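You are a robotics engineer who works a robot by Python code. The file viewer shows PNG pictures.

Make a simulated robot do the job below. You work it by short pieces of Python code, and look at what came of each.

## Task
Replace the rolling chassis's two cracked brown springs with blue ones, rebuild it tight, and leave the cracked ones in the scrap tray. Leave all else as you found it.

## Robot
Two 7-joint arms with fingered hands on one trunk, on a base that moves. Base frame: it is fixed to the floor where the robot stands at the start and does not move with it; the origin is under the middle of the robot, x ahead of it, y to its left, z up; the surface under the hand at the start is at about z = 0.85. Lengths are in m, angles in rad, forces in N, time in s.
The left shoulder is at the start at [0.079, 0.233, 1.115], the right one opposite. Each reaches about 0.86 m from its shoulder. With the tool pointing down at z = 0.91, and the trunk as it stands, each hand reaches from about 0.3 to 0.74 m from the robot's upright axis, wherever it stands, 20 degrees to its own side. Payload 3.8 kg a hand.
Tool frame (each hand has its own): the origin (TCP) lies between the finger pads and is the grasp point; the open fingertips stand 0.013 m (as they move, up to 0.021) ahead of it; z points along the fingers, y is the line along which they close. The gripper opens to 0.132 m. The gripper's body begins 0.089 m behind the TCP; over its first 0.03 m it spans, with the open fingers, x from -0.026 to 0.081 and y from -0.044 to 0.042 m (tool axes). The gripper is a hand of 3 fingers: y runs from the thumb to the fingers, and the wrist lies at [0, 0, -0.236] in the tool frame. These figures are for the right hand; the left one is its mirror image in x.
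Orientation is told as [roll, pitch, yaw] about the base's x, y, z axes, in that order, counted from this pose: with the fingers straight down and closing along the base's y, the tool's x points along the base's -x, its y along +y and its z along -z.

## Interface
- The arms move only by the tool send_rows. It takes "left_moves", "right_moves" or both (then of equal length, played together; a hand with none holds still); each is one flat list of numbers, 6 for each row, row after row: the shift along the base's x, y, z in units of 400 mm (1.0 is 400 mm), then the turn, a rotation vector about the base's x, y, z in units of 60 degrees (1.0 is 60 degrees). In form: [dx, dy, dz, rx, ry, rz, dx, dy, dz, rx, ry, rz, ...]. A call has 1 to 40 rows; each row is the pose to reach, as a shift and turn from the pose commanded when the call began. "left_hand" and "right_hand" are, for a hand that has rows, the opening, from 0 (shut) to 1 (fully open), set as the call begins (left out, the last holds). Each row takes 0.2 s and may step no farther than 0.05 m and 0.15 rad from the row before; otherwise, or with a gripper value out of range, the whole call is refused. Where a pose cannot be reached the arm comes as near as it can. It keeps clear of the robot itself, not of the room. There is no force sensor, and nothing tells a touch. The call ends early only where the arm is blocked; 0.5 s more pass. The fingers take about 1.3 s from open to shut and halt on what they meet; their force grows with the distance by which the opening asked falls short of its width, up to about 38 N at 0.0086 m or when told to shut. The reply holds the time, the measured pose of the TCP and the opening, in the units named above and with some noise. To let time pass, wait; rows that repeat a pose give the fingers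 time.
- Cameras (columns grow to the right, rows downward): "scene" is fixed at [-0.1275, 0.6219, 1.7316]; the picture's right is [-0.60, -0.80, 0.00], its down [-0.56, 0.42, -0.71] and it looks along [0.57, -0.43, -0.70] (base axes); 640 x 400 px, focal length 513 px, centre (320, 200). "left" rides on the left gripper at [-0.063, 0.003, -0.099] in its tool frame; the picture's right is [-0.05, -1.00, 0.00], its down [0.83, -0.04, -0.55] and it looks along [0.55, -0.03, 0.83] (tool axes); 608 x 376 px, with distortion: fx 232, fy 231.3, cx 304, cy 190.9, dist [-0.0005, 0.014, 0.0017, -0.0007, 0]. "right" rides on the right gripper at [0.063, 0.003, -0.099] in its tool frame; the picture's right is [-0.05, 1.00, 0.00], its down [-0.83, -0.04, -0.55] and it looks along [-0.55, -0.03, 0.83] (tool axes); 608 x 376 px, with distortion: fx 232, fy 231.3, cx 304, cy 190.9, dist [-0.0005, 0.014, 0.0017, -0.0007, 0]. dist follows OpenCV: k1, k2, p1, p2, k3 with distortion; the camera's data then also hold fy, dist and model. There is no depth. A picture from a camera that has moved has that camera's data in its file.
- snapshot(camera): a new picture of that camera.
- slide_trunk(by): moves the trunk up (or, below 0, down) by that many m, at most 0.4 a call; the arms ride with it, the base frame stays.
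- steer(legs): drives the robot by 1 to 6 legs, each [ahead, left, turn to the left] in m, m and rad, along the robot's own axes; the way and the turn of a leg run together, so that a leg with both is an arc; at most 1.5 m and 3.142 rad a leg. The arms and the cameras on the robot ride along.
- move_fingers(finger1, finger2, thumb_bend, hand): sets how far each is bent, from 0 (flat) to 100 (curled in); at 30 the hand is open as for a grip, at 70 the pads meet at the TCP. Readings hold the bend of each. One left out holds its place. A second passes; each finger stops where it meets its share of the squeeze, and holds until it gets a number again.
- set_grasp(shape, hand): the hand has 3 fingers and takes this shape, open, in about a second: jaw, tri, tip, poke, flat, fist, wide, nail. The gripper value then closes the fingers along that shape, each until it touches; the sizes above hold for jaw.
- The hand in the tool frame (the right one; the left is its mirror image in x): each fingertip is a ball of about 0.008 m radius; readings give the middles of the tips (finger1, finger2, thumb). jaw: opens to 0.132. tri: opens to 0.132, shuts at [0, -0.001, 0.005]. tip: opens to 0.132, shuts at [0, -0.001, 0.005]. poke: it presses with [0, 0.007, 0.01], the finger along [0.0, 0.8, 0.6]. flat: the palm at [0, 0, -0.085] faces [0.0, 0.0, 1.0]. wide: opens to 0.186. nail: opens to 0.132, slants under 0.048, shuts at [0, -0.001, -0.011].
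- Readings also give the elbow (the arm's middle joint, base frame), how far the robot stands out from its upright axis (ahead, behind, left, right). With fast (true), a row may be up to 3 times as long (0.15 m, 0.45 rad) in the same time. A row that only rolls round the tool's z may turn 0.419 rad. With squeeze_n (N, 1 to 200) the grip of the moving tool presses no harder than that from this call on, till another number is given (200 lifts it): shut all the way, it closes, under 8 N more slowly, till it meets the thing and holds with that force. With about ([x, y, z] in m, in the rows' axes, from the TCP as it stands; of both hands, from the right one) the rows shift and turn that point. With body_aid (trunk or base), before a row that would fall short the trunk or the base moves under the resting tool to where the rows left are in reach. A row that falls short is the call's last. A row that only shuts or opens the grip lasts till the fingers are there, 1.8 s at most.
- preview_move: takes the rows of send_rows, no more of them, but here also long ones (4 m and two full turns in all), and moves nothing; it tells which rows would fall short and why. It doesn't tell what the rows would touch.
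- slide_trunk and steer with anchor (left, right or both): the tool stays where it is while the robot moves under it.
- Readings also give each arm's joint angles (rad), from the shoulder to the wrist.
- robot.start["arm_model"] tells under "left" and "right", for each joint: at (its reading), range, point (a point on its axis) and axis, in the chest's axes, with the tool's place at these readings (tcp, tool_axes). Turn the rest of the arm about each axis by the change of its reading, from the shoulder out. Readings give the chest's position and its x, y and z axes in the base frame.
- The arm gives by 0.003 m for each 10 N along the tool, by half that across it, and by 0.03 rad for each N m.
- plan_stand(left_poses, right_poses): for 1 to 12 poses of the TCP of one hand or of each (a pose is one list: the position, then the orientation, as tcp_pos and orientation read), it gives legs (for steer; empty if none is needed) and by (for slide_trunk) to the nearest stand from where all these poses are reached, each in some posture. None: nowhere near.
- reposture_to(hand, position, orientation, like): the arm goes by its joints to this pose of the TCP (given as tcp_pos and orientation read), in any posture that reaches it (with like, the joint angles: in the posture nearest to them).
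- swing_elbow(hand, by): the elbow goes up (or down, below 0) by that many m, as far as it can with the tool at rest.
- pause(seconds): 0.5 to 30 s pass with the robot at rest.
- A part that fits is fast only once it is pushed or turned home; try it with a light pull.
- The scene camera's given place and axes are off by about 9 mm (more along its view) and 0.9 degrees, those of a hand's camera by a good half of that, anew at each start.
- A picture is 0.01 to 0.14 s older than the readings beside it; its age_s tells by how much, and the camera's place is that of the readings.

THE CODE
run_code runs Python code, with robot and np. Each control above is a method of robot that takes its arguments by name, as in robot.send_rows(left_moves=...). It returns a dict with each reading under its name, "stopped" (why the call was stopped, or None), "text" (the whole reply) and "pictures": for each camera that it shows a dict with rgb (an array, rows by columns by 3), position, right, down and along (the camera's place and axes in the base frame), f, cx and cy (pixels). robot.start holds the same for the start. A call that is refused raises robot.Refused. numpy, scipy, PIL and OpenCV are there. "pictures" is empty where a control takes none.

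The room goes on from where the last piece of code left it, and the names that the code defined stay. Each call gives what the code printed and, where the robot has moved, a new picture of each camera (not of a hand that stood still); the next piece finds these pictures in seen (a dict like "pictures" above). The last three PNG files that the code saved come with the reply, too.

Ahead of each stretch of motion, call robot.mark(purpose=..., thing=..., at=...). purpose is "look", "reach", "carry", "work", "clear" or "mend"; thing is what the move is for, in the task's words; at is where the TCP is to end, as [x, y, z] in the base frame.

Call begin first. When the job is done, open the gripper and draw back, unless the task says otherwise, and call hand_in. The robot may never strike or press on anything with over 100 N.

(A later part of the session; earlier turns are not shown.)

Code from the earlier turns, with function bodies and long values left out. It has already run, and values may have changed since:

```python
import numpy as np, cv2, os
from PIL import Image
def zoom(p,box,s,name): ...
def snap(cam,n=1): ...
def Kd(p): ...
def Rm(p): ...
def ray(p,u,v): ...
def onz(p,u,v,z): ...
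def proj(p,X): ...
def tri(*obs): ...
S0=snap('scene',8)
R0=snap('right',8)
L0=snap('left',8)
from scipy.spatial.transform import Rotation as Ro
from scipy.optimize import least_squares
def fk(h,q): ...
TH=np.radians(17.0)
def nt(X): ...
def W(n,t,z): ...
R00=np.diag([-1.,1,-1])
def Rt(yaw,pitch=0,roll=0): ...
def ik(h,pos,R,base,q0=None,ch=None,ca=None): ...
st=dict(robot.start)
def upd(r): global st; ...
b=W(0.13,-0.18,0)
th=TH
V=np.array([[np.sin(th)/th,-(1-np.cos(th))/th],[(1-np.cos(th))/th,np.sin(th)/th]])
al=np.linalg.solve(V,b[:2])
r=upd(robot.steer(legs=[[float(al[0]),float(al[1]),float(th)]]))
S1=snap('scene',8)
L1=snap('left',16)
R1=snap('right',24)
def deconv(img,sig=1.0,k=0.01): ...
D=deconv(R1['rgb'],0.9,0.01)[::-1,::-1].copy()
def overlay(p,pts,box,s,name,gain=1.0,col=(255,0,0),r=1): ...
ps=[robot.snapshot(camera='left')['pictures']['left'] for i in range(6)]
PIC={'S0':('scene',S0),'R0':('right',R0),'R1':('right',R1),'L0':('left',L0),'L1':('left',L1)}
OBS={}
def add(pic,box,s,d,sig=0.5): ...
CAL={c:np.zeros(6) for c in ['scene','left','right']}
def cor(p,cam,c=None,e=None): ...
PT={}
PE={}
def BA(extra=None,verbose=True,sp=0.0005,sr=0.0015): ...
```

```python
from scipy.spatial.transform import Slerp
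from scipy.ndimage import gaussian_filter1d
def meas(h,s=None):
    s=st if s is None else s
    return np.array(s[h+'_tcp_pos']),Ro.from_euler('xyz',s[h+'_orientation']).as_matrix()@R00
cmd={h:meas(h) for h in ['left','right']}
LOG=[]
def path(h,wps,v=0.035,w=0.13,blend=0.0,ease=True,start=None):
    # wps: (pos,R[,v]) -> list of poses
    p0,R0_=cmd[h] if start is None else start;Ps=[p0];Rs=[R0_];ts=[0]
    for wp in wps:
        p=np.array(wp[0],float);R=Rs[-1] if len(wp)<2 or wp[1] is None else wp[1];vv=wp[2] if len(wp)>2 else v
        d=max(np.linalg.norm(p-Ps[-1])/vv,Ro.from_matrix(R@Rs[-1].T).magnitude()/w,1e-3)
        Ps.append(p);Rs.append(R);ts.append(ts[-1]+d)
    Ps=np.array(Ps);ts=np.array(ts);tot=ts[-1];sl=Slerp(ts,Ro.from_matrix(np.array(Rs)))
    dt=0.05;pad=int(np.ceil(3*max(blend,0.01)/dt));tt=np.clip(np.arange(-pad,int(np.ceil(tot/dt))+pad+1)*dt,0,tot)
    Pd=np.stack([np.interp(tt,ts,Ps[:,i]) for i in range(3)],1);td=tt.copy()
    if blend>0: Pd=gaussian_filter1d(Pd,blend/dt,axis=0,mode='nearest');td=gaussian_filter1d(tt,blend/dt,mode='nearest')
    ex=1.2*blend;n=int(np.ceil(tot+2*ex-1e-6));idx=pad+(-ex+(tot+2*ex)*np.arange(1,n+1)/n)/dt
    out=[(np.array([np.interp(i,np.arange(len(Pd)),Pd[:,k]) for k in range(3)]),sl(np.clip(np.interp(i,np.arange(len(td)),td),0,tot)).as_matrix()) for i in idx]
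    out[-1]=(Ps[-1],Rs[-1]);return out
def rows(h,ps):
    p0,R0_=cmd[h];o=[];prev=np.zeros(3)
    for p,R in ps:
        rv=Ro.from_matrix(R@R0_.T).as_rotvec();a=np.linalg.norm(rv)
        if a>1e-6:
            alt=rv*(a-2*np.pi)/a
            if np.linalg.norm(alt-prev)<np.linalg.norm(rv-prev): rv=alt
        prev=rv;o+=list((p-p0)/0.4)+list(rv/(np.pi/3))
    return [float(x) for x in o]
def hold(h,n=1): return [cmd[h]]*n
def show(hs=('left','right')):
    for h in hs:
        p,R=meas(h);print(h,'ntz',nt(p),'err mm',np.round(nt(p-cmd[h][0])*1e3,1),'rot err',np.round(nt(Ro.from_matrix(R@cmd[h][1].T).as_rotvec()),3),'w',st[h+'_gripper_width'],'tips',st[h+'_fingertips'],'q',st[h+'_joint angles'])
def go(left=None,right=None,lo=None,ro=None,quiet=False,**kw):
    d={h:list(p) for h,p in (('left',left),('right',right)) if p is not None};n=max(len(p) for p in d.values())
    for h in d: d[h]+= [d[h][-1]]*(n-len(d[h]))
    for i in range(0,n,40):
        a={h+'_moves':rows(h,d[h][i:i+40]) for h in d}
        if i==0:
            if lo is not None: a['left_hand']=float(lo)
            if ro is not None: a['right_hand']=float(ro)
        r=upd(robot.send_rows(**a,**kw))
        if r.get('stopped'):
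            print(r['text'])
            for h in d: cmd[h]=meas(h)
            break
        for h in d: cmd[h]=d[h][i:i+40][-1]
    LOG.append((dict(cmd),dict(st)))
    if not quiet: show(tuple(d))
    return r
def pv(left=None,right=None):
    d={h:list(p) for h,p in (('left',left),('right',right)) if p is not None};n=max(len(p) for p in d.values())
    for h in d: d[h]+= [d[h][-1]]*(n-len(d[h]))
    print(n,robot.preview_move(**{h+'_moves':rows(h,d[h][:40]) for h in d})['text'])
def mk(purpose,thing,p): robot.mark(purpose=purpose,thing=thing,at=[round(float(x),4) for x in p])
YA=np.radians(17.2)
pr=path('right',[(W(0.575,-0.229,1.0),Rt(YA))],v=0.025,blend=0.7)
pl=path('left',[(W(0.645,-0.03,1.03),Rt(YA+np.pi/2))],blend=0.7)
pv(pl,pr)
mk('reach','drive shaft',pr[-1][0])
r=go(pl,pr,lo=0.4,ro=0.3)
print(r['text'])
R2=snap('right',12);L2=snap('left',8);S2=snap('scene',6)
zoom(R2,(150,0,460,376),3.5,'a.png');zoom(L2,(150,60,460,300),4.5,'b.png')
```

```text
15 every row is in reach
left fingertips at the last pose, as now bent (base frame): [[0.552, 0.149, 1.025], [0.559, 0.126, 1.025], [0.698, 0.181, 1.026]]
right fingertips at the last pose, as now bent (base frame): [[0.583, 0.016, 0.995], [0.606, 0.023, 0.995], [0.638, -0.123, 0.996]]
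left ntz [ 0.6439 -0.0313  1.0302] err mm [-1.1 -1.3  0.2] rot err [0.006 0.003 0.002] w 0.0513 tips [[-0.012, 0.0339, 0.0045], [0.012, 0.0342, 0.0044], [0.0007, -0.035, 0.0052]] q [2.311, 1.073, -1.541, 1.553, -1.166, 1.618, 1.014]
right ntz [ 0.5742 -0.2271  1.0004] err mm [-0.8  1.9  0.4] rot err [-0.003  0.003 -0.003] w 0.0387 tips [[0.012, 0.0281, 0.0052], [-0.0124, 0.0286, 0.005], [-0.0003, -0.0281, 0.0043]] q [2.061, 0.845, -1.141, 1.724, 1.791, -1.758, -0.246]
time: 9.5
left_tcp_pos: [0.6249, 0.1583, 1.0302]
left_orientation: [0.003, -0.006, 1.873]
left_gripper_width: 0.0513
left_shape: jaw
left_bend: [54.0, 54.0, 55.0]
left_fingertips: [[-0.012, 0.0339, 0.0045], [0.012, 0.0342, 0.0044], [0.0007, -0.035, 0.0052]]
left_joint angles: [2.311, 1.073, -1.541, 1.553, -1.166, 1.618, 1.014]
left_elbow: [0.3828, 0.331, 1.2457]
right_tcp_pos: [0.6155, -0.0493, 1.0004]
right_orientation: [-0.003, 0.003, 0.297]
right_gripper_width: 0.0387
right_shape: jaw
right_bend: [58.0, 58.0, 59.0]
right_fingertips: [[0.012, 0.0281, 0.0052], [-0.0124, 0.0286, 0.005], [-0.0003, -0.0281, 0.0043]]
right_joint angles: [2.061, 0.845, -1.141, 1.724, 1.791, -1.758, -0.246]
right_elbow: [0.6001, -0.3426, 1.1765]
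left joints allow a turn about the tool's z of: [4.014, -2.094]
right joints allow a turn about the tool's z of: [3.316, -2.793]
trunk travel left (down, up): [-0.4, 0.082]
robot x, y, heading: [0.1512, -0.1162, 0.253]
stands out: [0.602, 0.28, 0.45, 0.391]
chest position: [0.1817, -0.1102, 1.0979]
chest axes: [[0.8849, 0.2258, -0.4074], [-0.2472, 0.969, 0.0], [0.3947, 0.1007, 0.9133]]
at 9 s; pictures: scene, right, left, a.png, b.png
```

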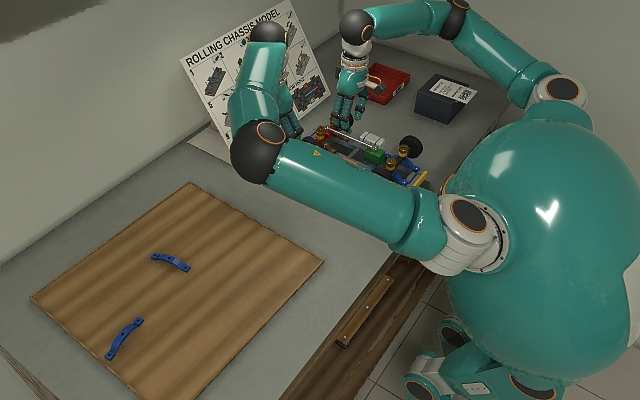

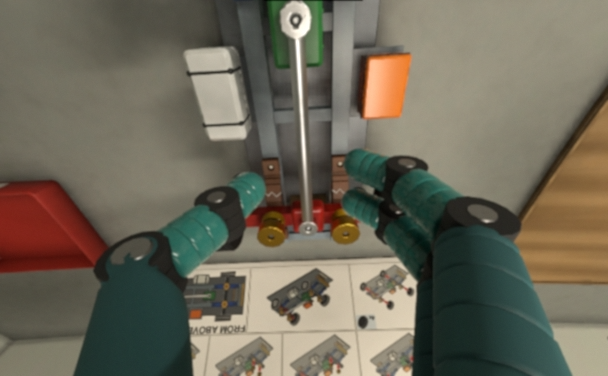

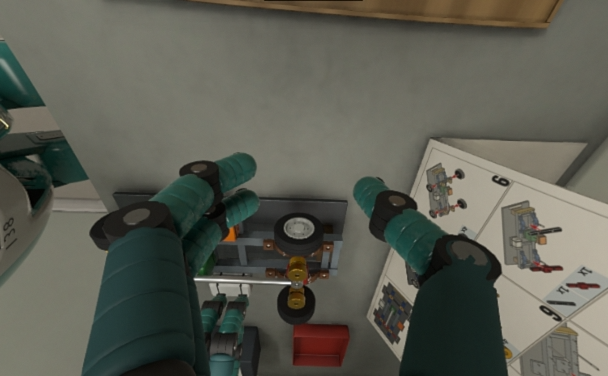

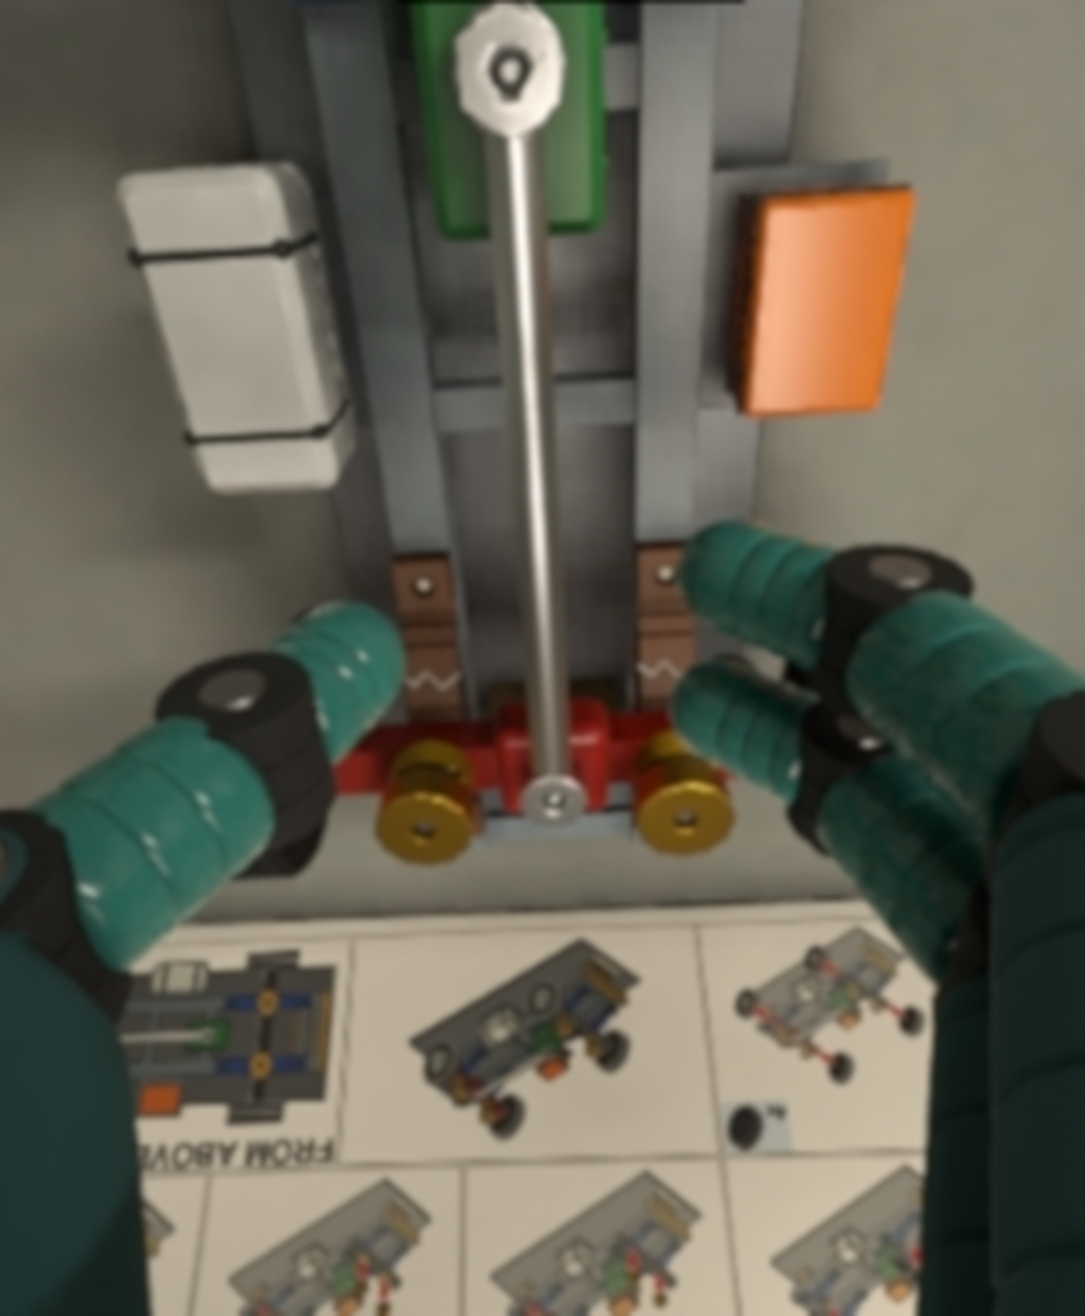

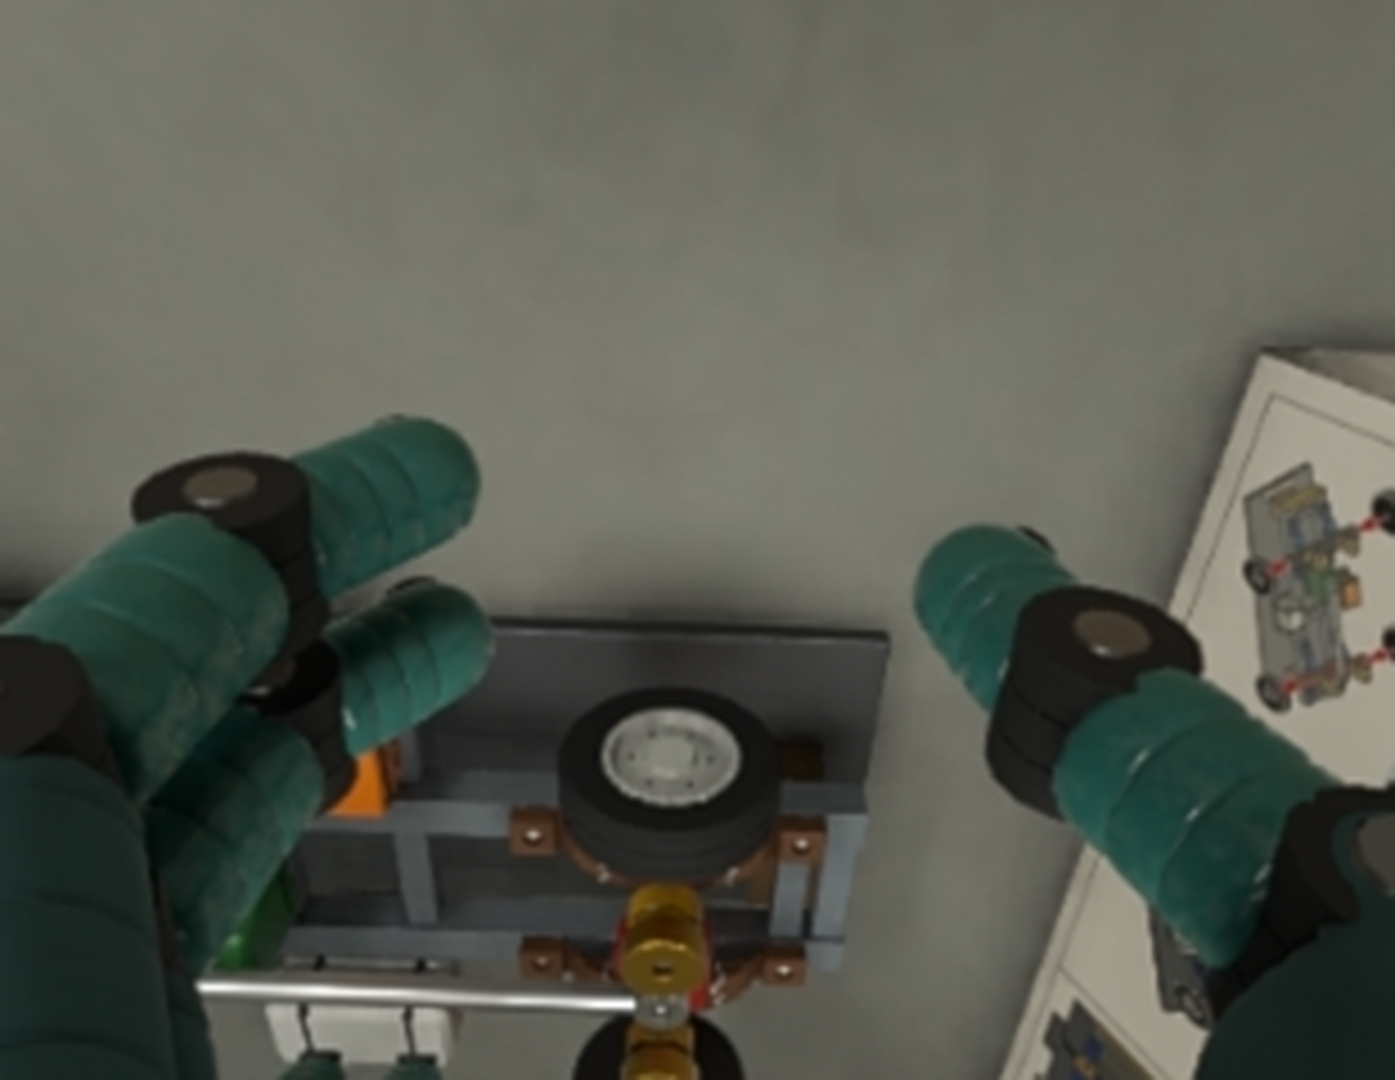

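```python
PIC.update(R2=('right',R2),L2=('left',L2))
add('R2',(150,0),3.5,dict(shF=(510,69),shR=(553,799),nRR=(424,829),nRL=(685,818),dRRf=(422,585),dRLf=(665,573),oFR=(765,193),oFL=(914,187),oRL=(879,409),oRR=(747,412)))
add('L2',(150,60),4.5,dict(nRL=(662,968),shR=(660,1010),dRLf=(533,836),dRLr=(801,845),dRRf=(541,962),dRRr=(784,970),pRL=(887,638)))
BA()
def C(name): return cor(PIC[name][1],PIC[name][0],None,PE.get(name))
def ballpts(p,c,r,n=36):
    d=c-p['position'];d/=np.linalg.norm(d);a=np.cross(d,[0.3,0.5,0.1]);a/=np.linalg.norm(a);b=np.cross(d,a);t=np.linspace(0,2*np.pi,n,endpoint=False)
    return c+r*(np.outer(np.cos(t),a)+np.outer(np.sin(t),b))
def tipsW(h,s=None):
    s=st if s is None else s;p,R=meas(h,s);return p+np.array(s[h+'_fingertips'])@R.T
def circ(c,r,n=36):
    t=np.linspace(0,2*np.pi,n,endpoint=False);return np.array(c)+r*np.c_[np.cos(t),np.sin(t),0*t]
overlay(C('R2'),np.concatenate([ballpts(C('R2'),c,.008) for c in tipsW('right')]),(200,120,420,260),6,'a.png')
overlay(C('L2'),np.concatenate([ballpts(C('L2'),c,.008) for c in tipsW('left')]+[ballpts(C('L2'),c,.008) for c in tipsW('right')]),(190,130,410,340),6,'b.png')
def toolcam(h,p):
    P_,R_=meas(h);return R_.T@(p['position']-P_),Rm(p)@R_
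print(toolcam('left',L2),toolcam('right',R2))
```

```text
L0 rms 0.46 [('oRL', [0.7, -1.2])]
L1 rms 0.29 []
L2 rms 0.19 []
R0 rms 0.24 []
R1 rms 0.21 []
R2 rms 0.21 []
S0 rms 0.5 [('nRL', [-0.2, 1.1]), ('dFLr', [1.9, 0.7])]
{'scene': array([ 0.0026,  0.0021,  0.0002, -0.0038,  0.0146,  0.0019]), 'left': array([-0.0032, -0.001 , -0.0089, -0.004 , -0.0039, -0.0017]), 'right': array([-0.0024, -0.0033,  0.0006, -0.004 ,  0.0111, -0.0027])}
cal sd [[0.0057 0.0055 0.0056 0.0047 0.0048 0.0056]
 [0.0015 0.002  0.0028 0.004  0.0038 0.0037]
 [0.002  0.0022 0.0027 0.0039 0.0039 0.0036]]
dFLf [ 0.4032 -0.1996  0.92  ] [1.6 2.  3.7]
dFLr [ 0.4827 -0.198   0.9198] [1.4 1.7 3.3]
dFRf [ 0.4037 -0.259   0.9197] [1.6 1.9 3.4]
dFRr [ 0.4832 -0.2595  0.9209] [1.5 2.  3.7]
dRLf [ 0.6031 -0.1975  0.92  ] [1.3 1.6 3.3]
dRLr [ 0.6833 -0.1988  0.9177] [1.7 3.  4.5]
dRRf [ 0.604  -0.2575  0.9197] [1.4 1.8 3.3]
dRRr [ 0.6839 -0.2567  0.9195] [1.7 1.8 3.4]
nFL [ 0.4428 -0.1978  0.9651] [1.6 2.4 3.5]
nFR [ 0.4432 -0.2592  0.9644] [1.6 1.9 3.3]
nRL [ 0.6429 -0.1973  0.9645] [1.4 1.6 3.2]
nRR [ 0.6444 -0.2572  0.9633] [1.6 1.9 3.3]
oFL [ 0.5225 -0.1567  0.9267] [1.3 1.5 3.3]
oFR [ 0.5223 -0.1838  0.9265] [1.3 1.6 3.3]
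oRL [ 0.5628 -0.1547  0.9262] [1.2 1.5 3.3]
oRR [ 0.5624 -0.1828  0.9265] [1.3 1.6 3.3]
pFL [ 0.3743 -0.166   0.8627] [1.5 1.8 3.6]
pFR [ 0.3745 -0.2934  0.8639] [1.9 2.1 4.5]
pRL [ 0.7126 -0.1655  0.8574] [1.8 2.3 4.8]
shF [ 0.5032 -0.2284  0.956 ] [1.4 1.8 3.2]
shR [ 0.6434 -0.2273  0.9563] [1.4 1.7 3.2]
(array([-0.0626,  0.0011, -0.0989]), array([[-0.0503, -0.9987,  0.0002],
       [ 0.8304, -0.0419, -0.5556],
       [ 0.5549, -0.0278,  0.8315]])) (array([ 0.0624,  0.0039, -0.1007]), array([[-0.0528,  0.9986, -0.0024],
       [-0.829 , -0.0452, -0.5573],
       [-0.5567, -0.0274,  0.8303]]))
at 9 s; pictures: a.png, b.png
```

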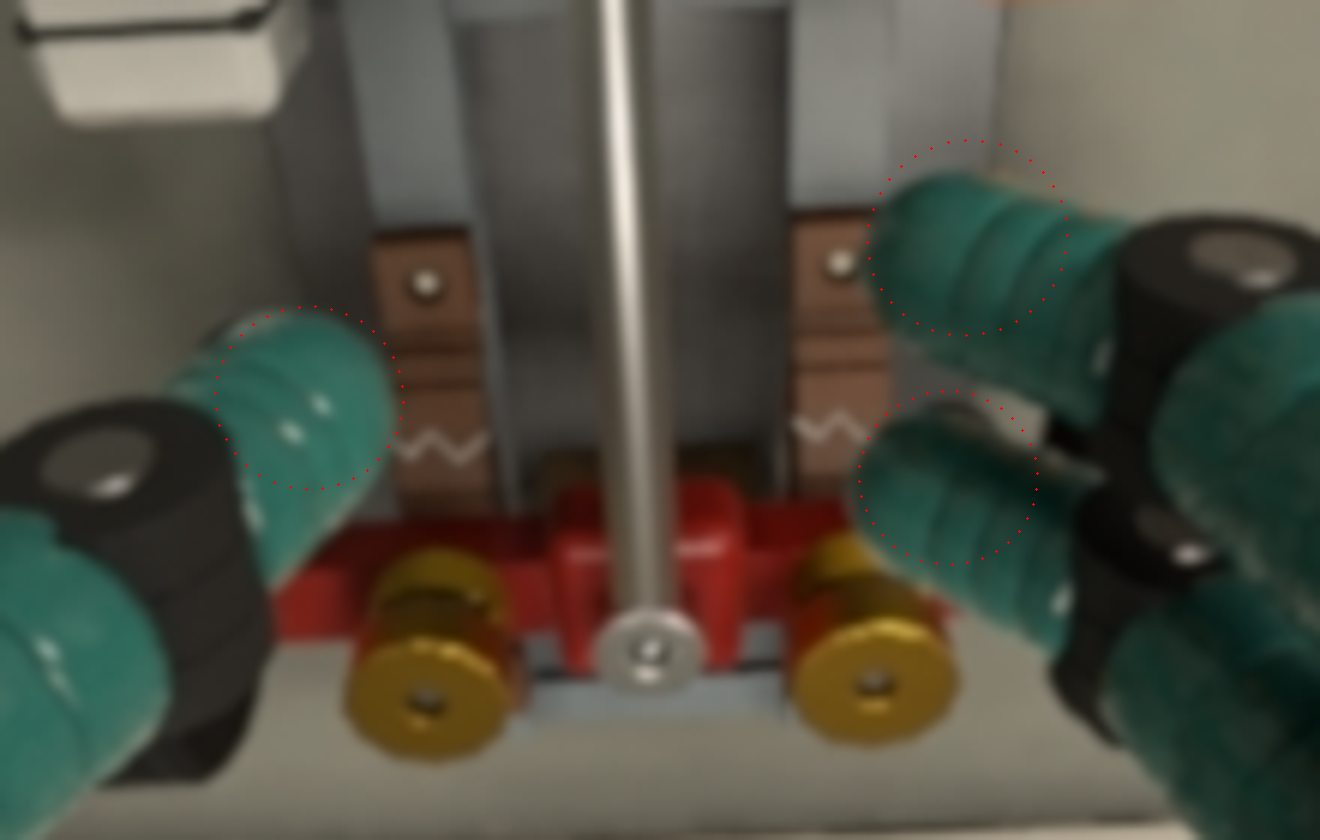

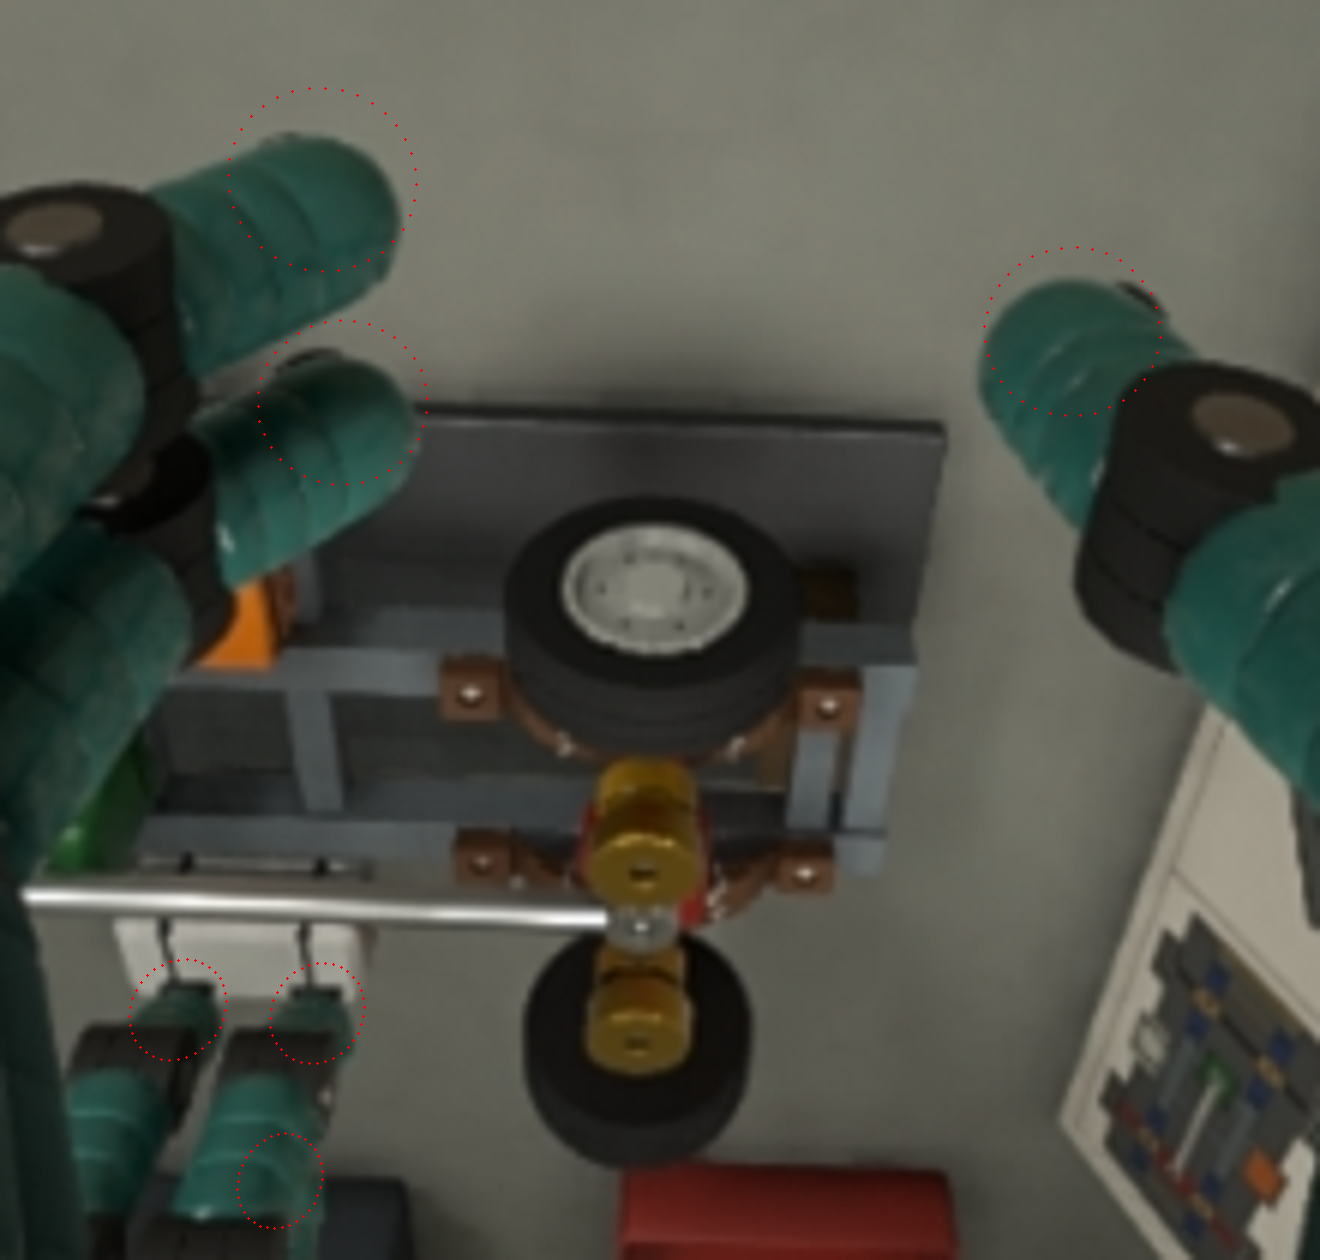

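```python
MS={'left':[],'right':[]}
def addmount(h,p,s):
    P_,R_=meas(h,s);MS[h].append((R_.T@(p['position']-P_),Rm(p)@R_))
for h,a,b in (('left',L0,L2),('right',R0,R2)):
    addmount(h,a,robot.start);addmount(h,b,st)
def mount(h):
    p=dict(L0 if h=='left' else R0)
    nom=np.array([-0.063 if h=='left' else 0.063,0.003,-0.099])
    p['position']=np.clip(np.mean([m[0] for m in MS[h]]+[nom]*4,0),nom-.0005,nom+.0005)
    p['right'],p['down'],p['along']=np.mean([m[1] for m in MS[h]],0);return p
MT={h:mount(h) for h in MS}
TOBS=[]
def addtip(h,X,box,s,xy,sig=1.0): TOBS.append((h,np.array(X),box[0]+xy[0]/s,box[1]+xy[1]/s,sig))
addtip('right',[0.012,0.0280,0.0048],(200,120),6,(955,258));addtip('right',[-0.012,0.0280,0.0048],(200,120),6,(931,495));addtip('right',[0,-0.0283,0.0045],(200,120),6,(313,397))
addtip('left',[-0.012,0.034,0.0046],(190,130),6,(322,217));addtip('left',[0.012,0.034,0.0046],(190,130),6,(346,430));addtip('left',[0,-0.035,0.0046],(190,130),6,(1056,357))
zoom(L0,(120,130,220,230),8,'a.png');zoom(L0,(400,160,500,260),8,'b.png')
im=Image.new('RGB',(1600,1600))
for i,(p,b) in enumerate([(L0,(120,130,220,230)),(L0,(400,160,500,260)),(R0,(110,160,210,260)),(R0,(410,130,510,230))]):
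    im.paste(Image.fromarray(p['rgb']).crop(b).resize((800,800),Image.BICUBIC),(800*(i%2),800*(i//2)))
im.save('a.png')
for h,p in (('left',L0),('right',R0)):
    print(h,proj(cor(MT[h],h),robot.start[h+'_fingertips']))
os.remove('b.png')
```

```text
left [[170.5761 157.0572]
 [181.1228 195.3564]
 [442.967  187.8512]]
right [[457.2647 158.2472]
 [442.6529 197.4398]
 [162.1328 192.1039]]
at 9 s; pictures: a.png
```

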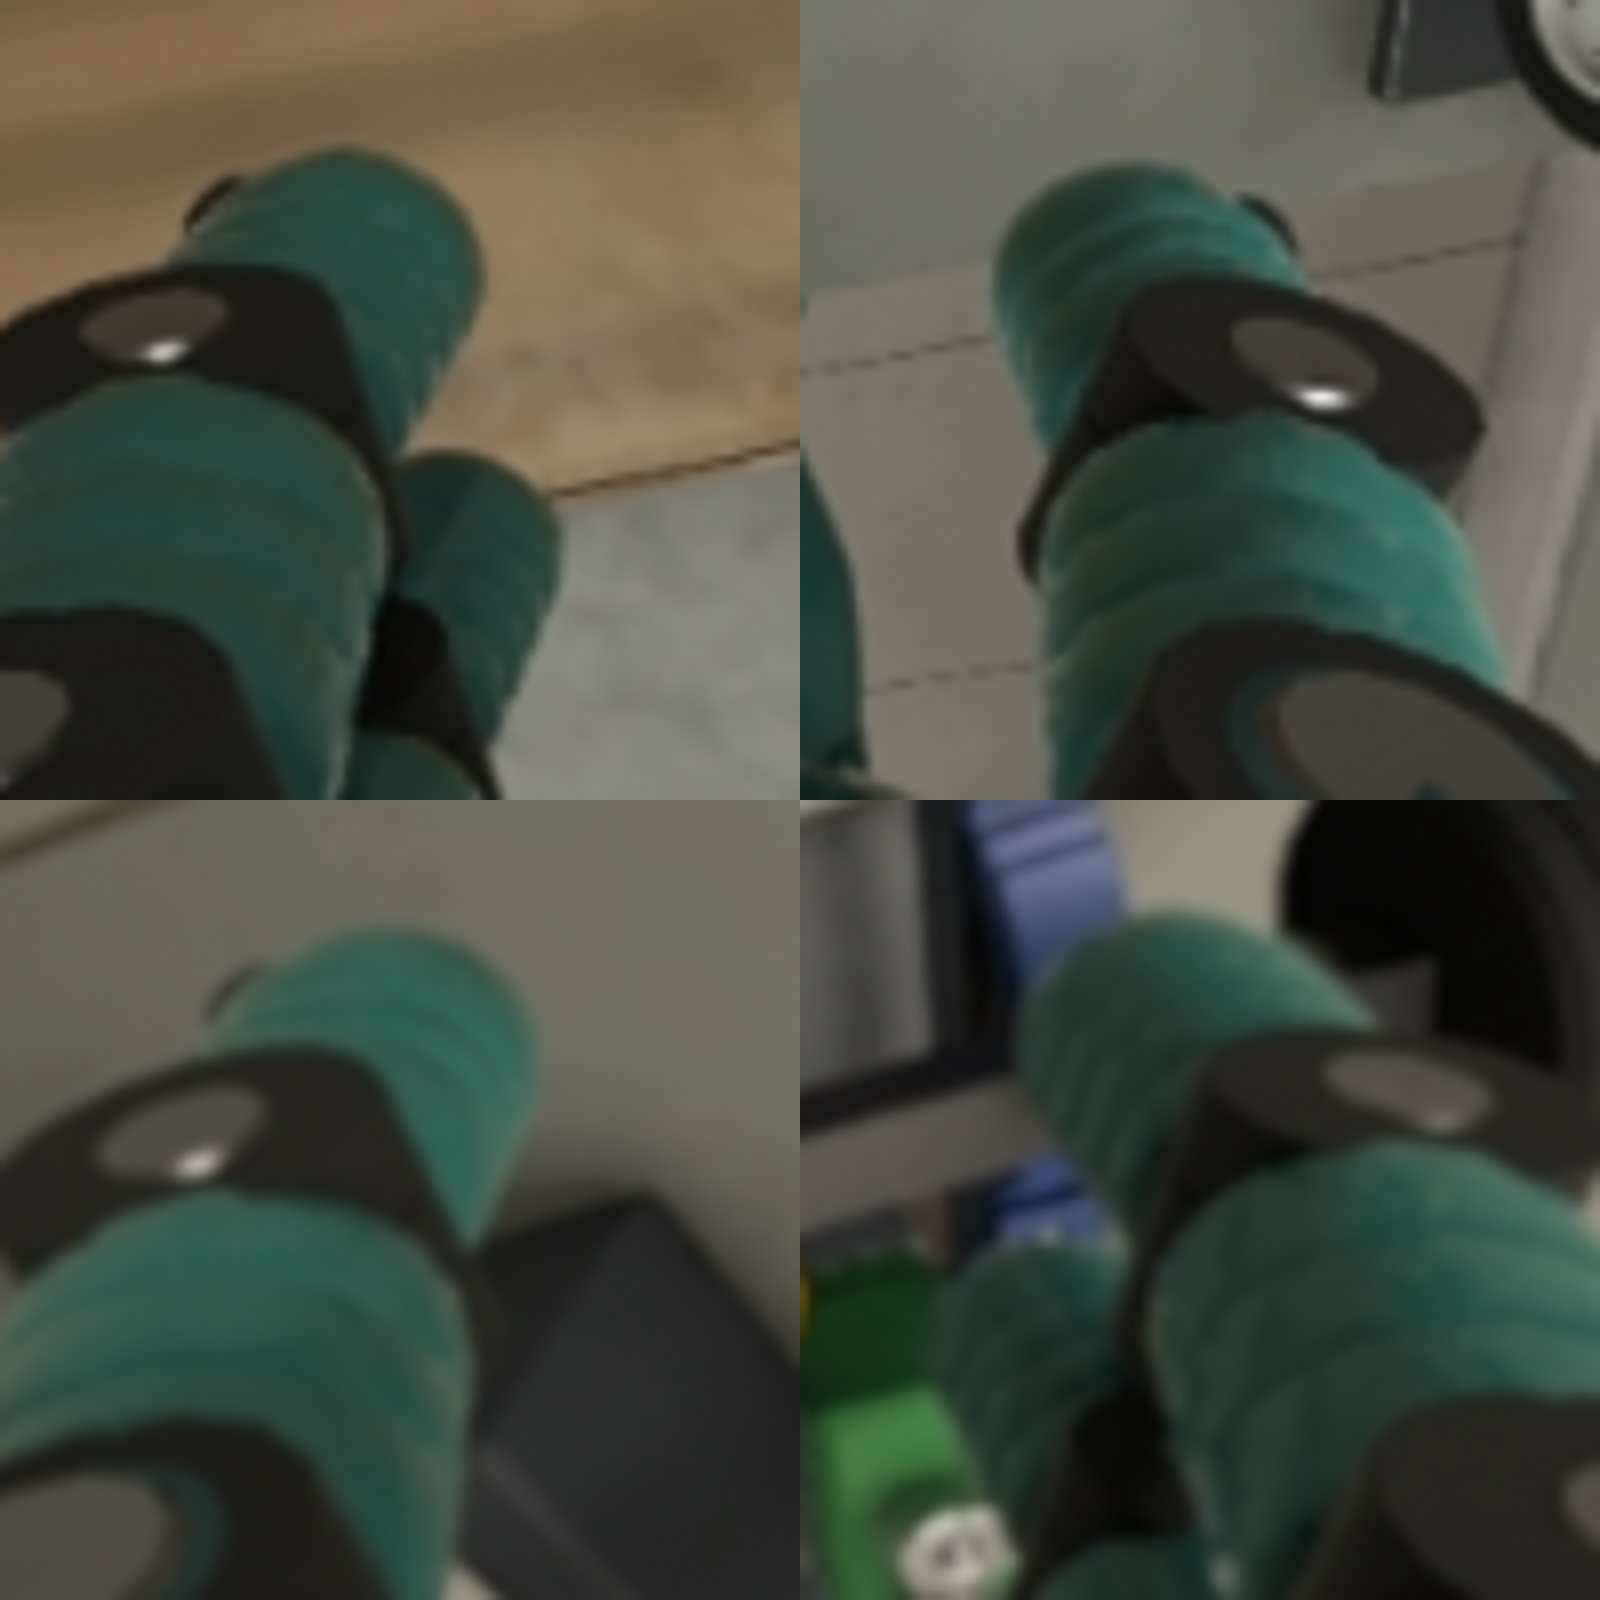

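```python
for X,uv in (([-0.012,0.074,0.0047],(163.3,163.5)),([0.012,0.074,0.0047],(175,199.4)),([0,-0.075,0.004],(440.75,194.4))): TOBS.append(('left',np.array(X),*uv,1.2))
for X,uv in (([0.012,0.074,0.0047],(455.9,159.5)),([-0.012,0.074,0.0047],(442.5,199.1)),([0,-0.075,0.004],(160,191))): TOBS.append(('right',np.array(X),*uv,1.2))
def BA(extra=None,verbose=True,sp=0.0007,sr=0.0015,only=None):
    names=sorted({k for _,k in OBS if sum(1 for a,b in OBS if b==k)>=2})
    pics=sorted({a for a,_ in OBS});cams=list(CAL)
    X0=[PT[k] if k in PT else tri(*[(cor(PIC[a][1],PIC[a][0]),*OBS[(a,b)][:2]) for a,b in OBS if b==k])[0] for k in names]
    x0=np.r_[np.concatenate([CAL[c] for c in cams]),np.concatenate([PE.get(a,np.zeros(6)) for a in pics]),np.ravel(X0)]
    by={a:[k for b,k in OBS if b==a and k in names] for a in pics}
    def un(x):
        C={c:x[6*i:6*i+6] for i,c in enumerate(cams)};E={a:x[18+6*i:24+6*i] for i,a in enumerate(pics)}
        Xs=dict(zip(names,x[18+6*len(pics):].reshape(-1,3)));return C,E,Xs
    def f(x,rep=False):
        C,E,Xs=un(x);r=[]
        for a in pics:
            if not by[a]: r.append(E[a]*1e3);continue
            cam,p=PIC[a];uv=proj(cor(p,cam,C[cam],E[a]),[Xs[k] for k in by[a]]);o=np.array([OBS[(a,k)] for k in by[a]])
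            d=uv-o[:,:2];r.append((d/o[:,2:]).ravel());r.append(E[a]/np.r_[[sp]*3,[sr]*3])
            if rep: print(a,'rms',round(float(np.sqrt((d**2).mean())),2),np.round(E[a]*1e3,1),[(k,np.round(e,1).tolist()) for k,e in zip(by[a],d) if np.abs(e).max()>1.0])
        for h in MT:
            o=[t for t in TOBS if t[0]==h];d=proj(cor(MT[h],h,C[h]),[t[1] for t in o])-np.array([t[2:4] for t in o])
            r.append((d/np.array([t[4] for t in o])[:,None]).ravel())
            if rep: print(h,'tips',np.round(d,1).tolist())
        for c in cams: r.append(C[c]/(np.r_[.006,.006,.009,[.012]*3] if c=='scene' else np.r_[.003,.003,.005,[.007]*3]))
        if extra: r.append(extra(Xs))
        return np.concatenate(r)
    s=least_squares(f,x0,loss='soft_l1',f_scale=2.0,x_scale=0.001,max_nfev=30)
    C,E,Xs=un(s.x);CAL.update(C);PE.update(E);PT.update(Xs)
    if verbose:
        f(s.x,True);print({k:v for k,v in CAL.items()})
        cov=np.linalg.inv(s.jac.T@s.jac);sd=np.sqrt(np.diag(cov))
        sd=sd[18+6*len(pics):].reshape(-1,3)
        for k,e in zip(names,sd):
            if only is None or k in only: print(k,nt(PT[k]),np.round(e*1e3,1))
def level(X):
    r=[]
    for g in (['dFLf','dFLr','dFRf','dFRr','dRLf','dRLr','dRRf','dRRr'],['nFL','nFR','nRL','nRR'],['shF','shR'],['oFL','oFR','oRL','oRR'],['pFL','pFR','pRL']):
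        z=np.array([X[k][2] for k in g]);r+=list((z-z.mean())/0.0004)
    return np.array(r)
BA(level)
print('shaft dir',np.degrees(np.arctan2(*(PT['shR']-PT['shF'])[[1,0]])),np.linalg.norm(PT['shR']-PT['shF']))
# shaft axis height from the side view
for v in (900/6+130,): 
    o,d=ray(C('L2'),190+100/6,v);k=(-0.228-nt(o)[1])/nt(d)[1];print('rod',nt(o+k*d))
o,d=ray(C('L2'),190+590/6,130+918/6);k=(-0.2275-nt(o)[1])/nt(d)[1];print('rod',nt(o+k*d))
zoom(L1,(480,80,608,230),8,'a.png')
```

```text
L0 rms 0.47 [ 0.3  0.3  0.2  0.2 -0.2 -0.2] [('oRL', [0.8, -1.2])]
L1 rms 0.28 [ 0.   0.2 -0.   0.3  0.2  0.5] []
L2 rms 0.2 [-0.4 -0.4  0.3 -0.7  0.2 -0.6] []
R0 rms 0.27 [ 0.2 -0.4  0.1 -0.5 -0.6 -1.1] []
R1 rms 0.2 [-0.5  0.9  0.3  1.4  0.7  0.9] []
R2 rms 0.21 [ 0.4 -0.5 -0.9 -0.5 -0.4  0.3] []
S0 rms 0.53 [-0.  -0.  -0.  -0.   0.1 -0.2] [('nRL', [-0.2, 1.3]), ('dFLr', [2.0, 0.6])]
left tips [[-1.2, -0.4], [-1.0, 0.6], [2.8, 0.7], [1.5, -1.1], [1.9, 0.1], [-0.8, -0.6]]
right tips [[1.1, -0.4], [1.0, -0.7], [-2.4, 1.3], [0.1, -0.4], [-1.0, -0.0], [0.4, 0.3]]
{'scene': array([ 0.0038,  0.0022, -0.0006, -0.0041,  0.0129,  0.0032]), 'left': array([-0.0009, -0.0045, -0.0078, -0.0104, -0.0064, -0.0006]), 'right': array([-0.001 , -0.0035,  0.001 , -0.0068,  0.0074, -0.0077])}
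dFLf [ 0.4037 -0.1996  0.919 ] [0.8 0.9 1. ]
dFLr [ 0.4833 -0.198   0.9189] [0.7 0.7 1. ]
dFRf [ 0.4043 -0.2589  0.9189] [0.8 0.8 1. ]
dFRr [ 0.4839 -0.2587  0.919 ] [0.7 0.8 1. ]
dRLf [ 0.6036 -0.1972  0.919 ] [0.7 0.7 1. ]
dRLr [ 0.6835 -0.1962  0.919 ] [0.8 0.9 1. ]
dRRf [ 0.6046 -0.2571  0.919 ] [0.8 0.7 1. ]
dRRr [ 0.6844 -0.256   0.919 ] [1.  0.9 1. ]
nFL [ 0.4434 -0.1985  0.9634] [0.9 1.1 0.9]
nFR [ 0.444  -0.2589  0.9635] [0.8 0.8 0.9]
nRL [ 0.6435 -0.1967  0.9634] [0.7 0.7 0.9]
nRR [ 0.6444 -0.2565  0.9633] [0.9 0.7 0.9]
oFL [ 0.5229 -0.1568  0.9257] [0.6 0.7 1. ]
oFR [ 0.5227 -0.1838  0.9256] [0.6 0.6 1. ]
oRL [ 0.5631 -0.1548  0.9254] [0.6 0.7 1. ]
oRR [ 0.5628 -0.1827  0.9256] [0.6 0.6 1. ]
pFL [ 0.3747 -0.1665  0.8615] [0.8 1.  1.4]
pFR [ 0.3757 -0.2939  0.8615] [1.  1.  1.5]
pRL [ 0.712  -0.162   0.8614] [0.9 1.  1.5]
shF [ 0.5037 -0.2281  0.9552] [0.6 0.6 0.8]
shR [ 0.6439 -0.2266  0.9554] [0.7 0.7 0.9]
shaft dir 17.631018974576133 0.14020234115208513
rod [ 0.5291 -0.228   0.9528]
rod [ 0.6331 -0.2275  0.9531]
at 9 s; pictures: a.png
```

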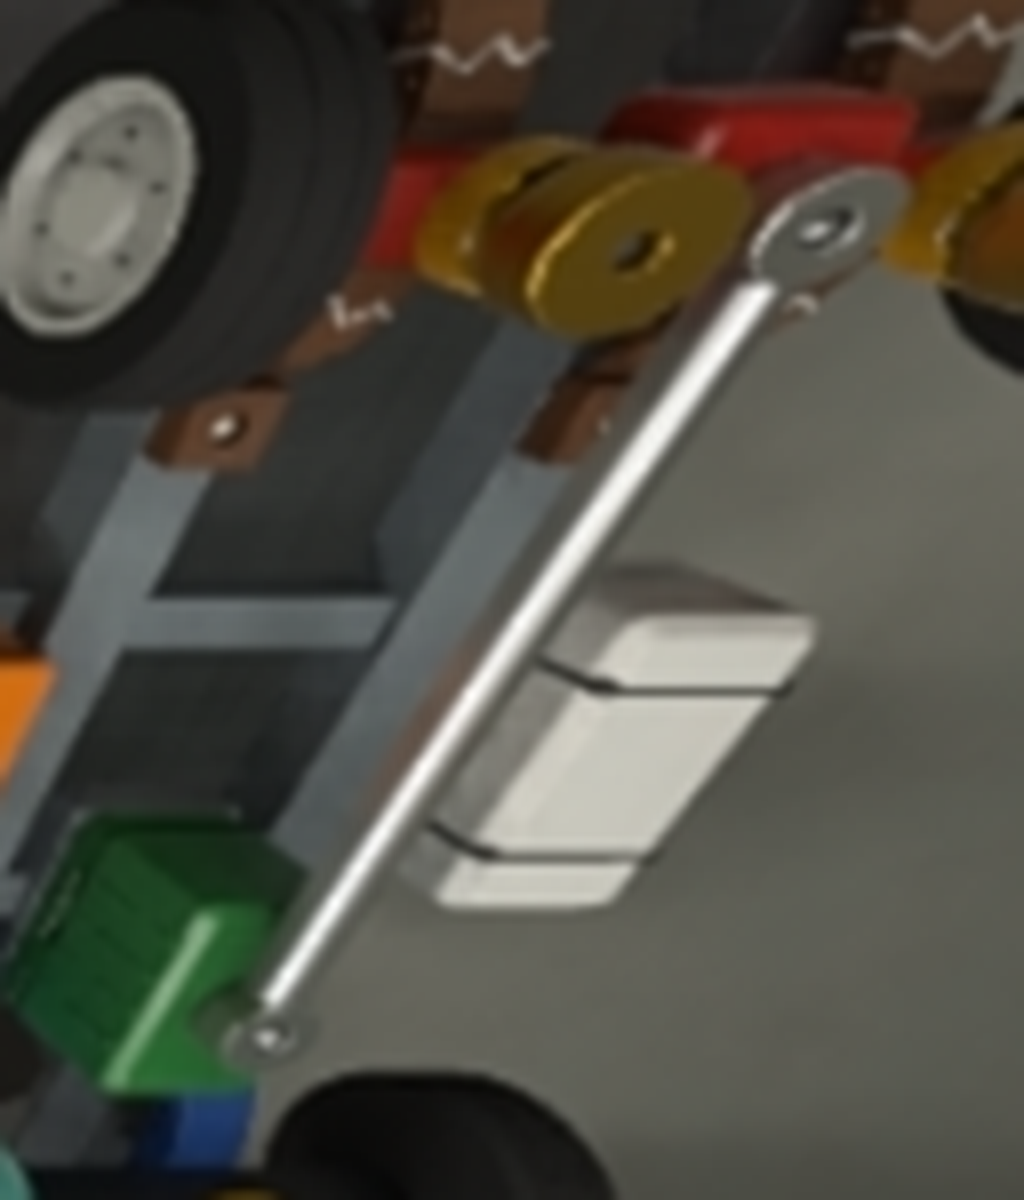

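```python
def tcp_cam(h,p,e=None):
    q=cor(p,h,np.zeros(6),e);R=Rm(q).T@Rm(MT[h]);return q['position']-R@MT[h]['position'],R
def camerr(h,p,e=None):
    P_,R_=tcp_cam(h,p,e);return np.round(nt(P_-cmd[h][0])*1e3,1),np.round(nt(Ro.from_matrix(R_@cmd[h][1].T).as_rotvec()),4)
print(camerr('right',R2,PE['R2']),camerr('left',L2,PE['L2']))
def look(h,name,n=8):
    p=snap(h,n if h=='left' else int(n*1.5));PIC[name]=(h,p);addmount(h,p,st);SAVE[name]=(dict(cmd),dict(st));print(name,'cam err',*camerr(h,p));return p
SAVE={}
YA=np.radians(17.6)
off={'right':W(0,0.0018,0),'left':W(0,-0.0005,0)}
g=W(0.5738,-0.2274,0.956)-off['right']
mk('reach','drive shaft',g)
go(right=path('right',[(g,Rt(YA))],v=0.014,blend=0.5))
R3=look('right','R3');L3=look('left','L3')
overlay(C('R3'),np.concatenate([ballpts(C('R3'),c,.008) for c in tipsW('right')]+[[PT[k] for k in ['shR','nRL','nRR','dRLf','dRRf']]]),(200,100,420,320),5,'a.png')
zoom(L3,(180,220,340,340),8,'b.png')
```

```text
(array([-0. ,  1.9,  1. ]), array([-0.0026,  0.0016, -0.0042])) (array([-0.1, -2. ,  0.6]), array([0.0046, 0.0043, 0.0016]))
right ntz [ 0.5725 -0.2291  0.9551] err mm [-1.3  0.1 -0.9] rot err [-0.001  0.001 -0.002] w 0.0387 tips [[0.012, 0.0281, 0.0052], [-0.0124, 0.0286, 0.005], [-0.0003, -0.0281, 0.0043]] q [1.981, 0.846, -1.169, 1.777, 1.721, -1.698, -0.241]
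R3 cam err [0.5 0.2 0.8] [-0.0037  0.0033 -0.0013]
L3 cam err [ 0.4 -1.8  0.5] [ 0.0048  0.0035 -0.0005]
at 11 s; pictures: scene, right, a.png, b.png
```

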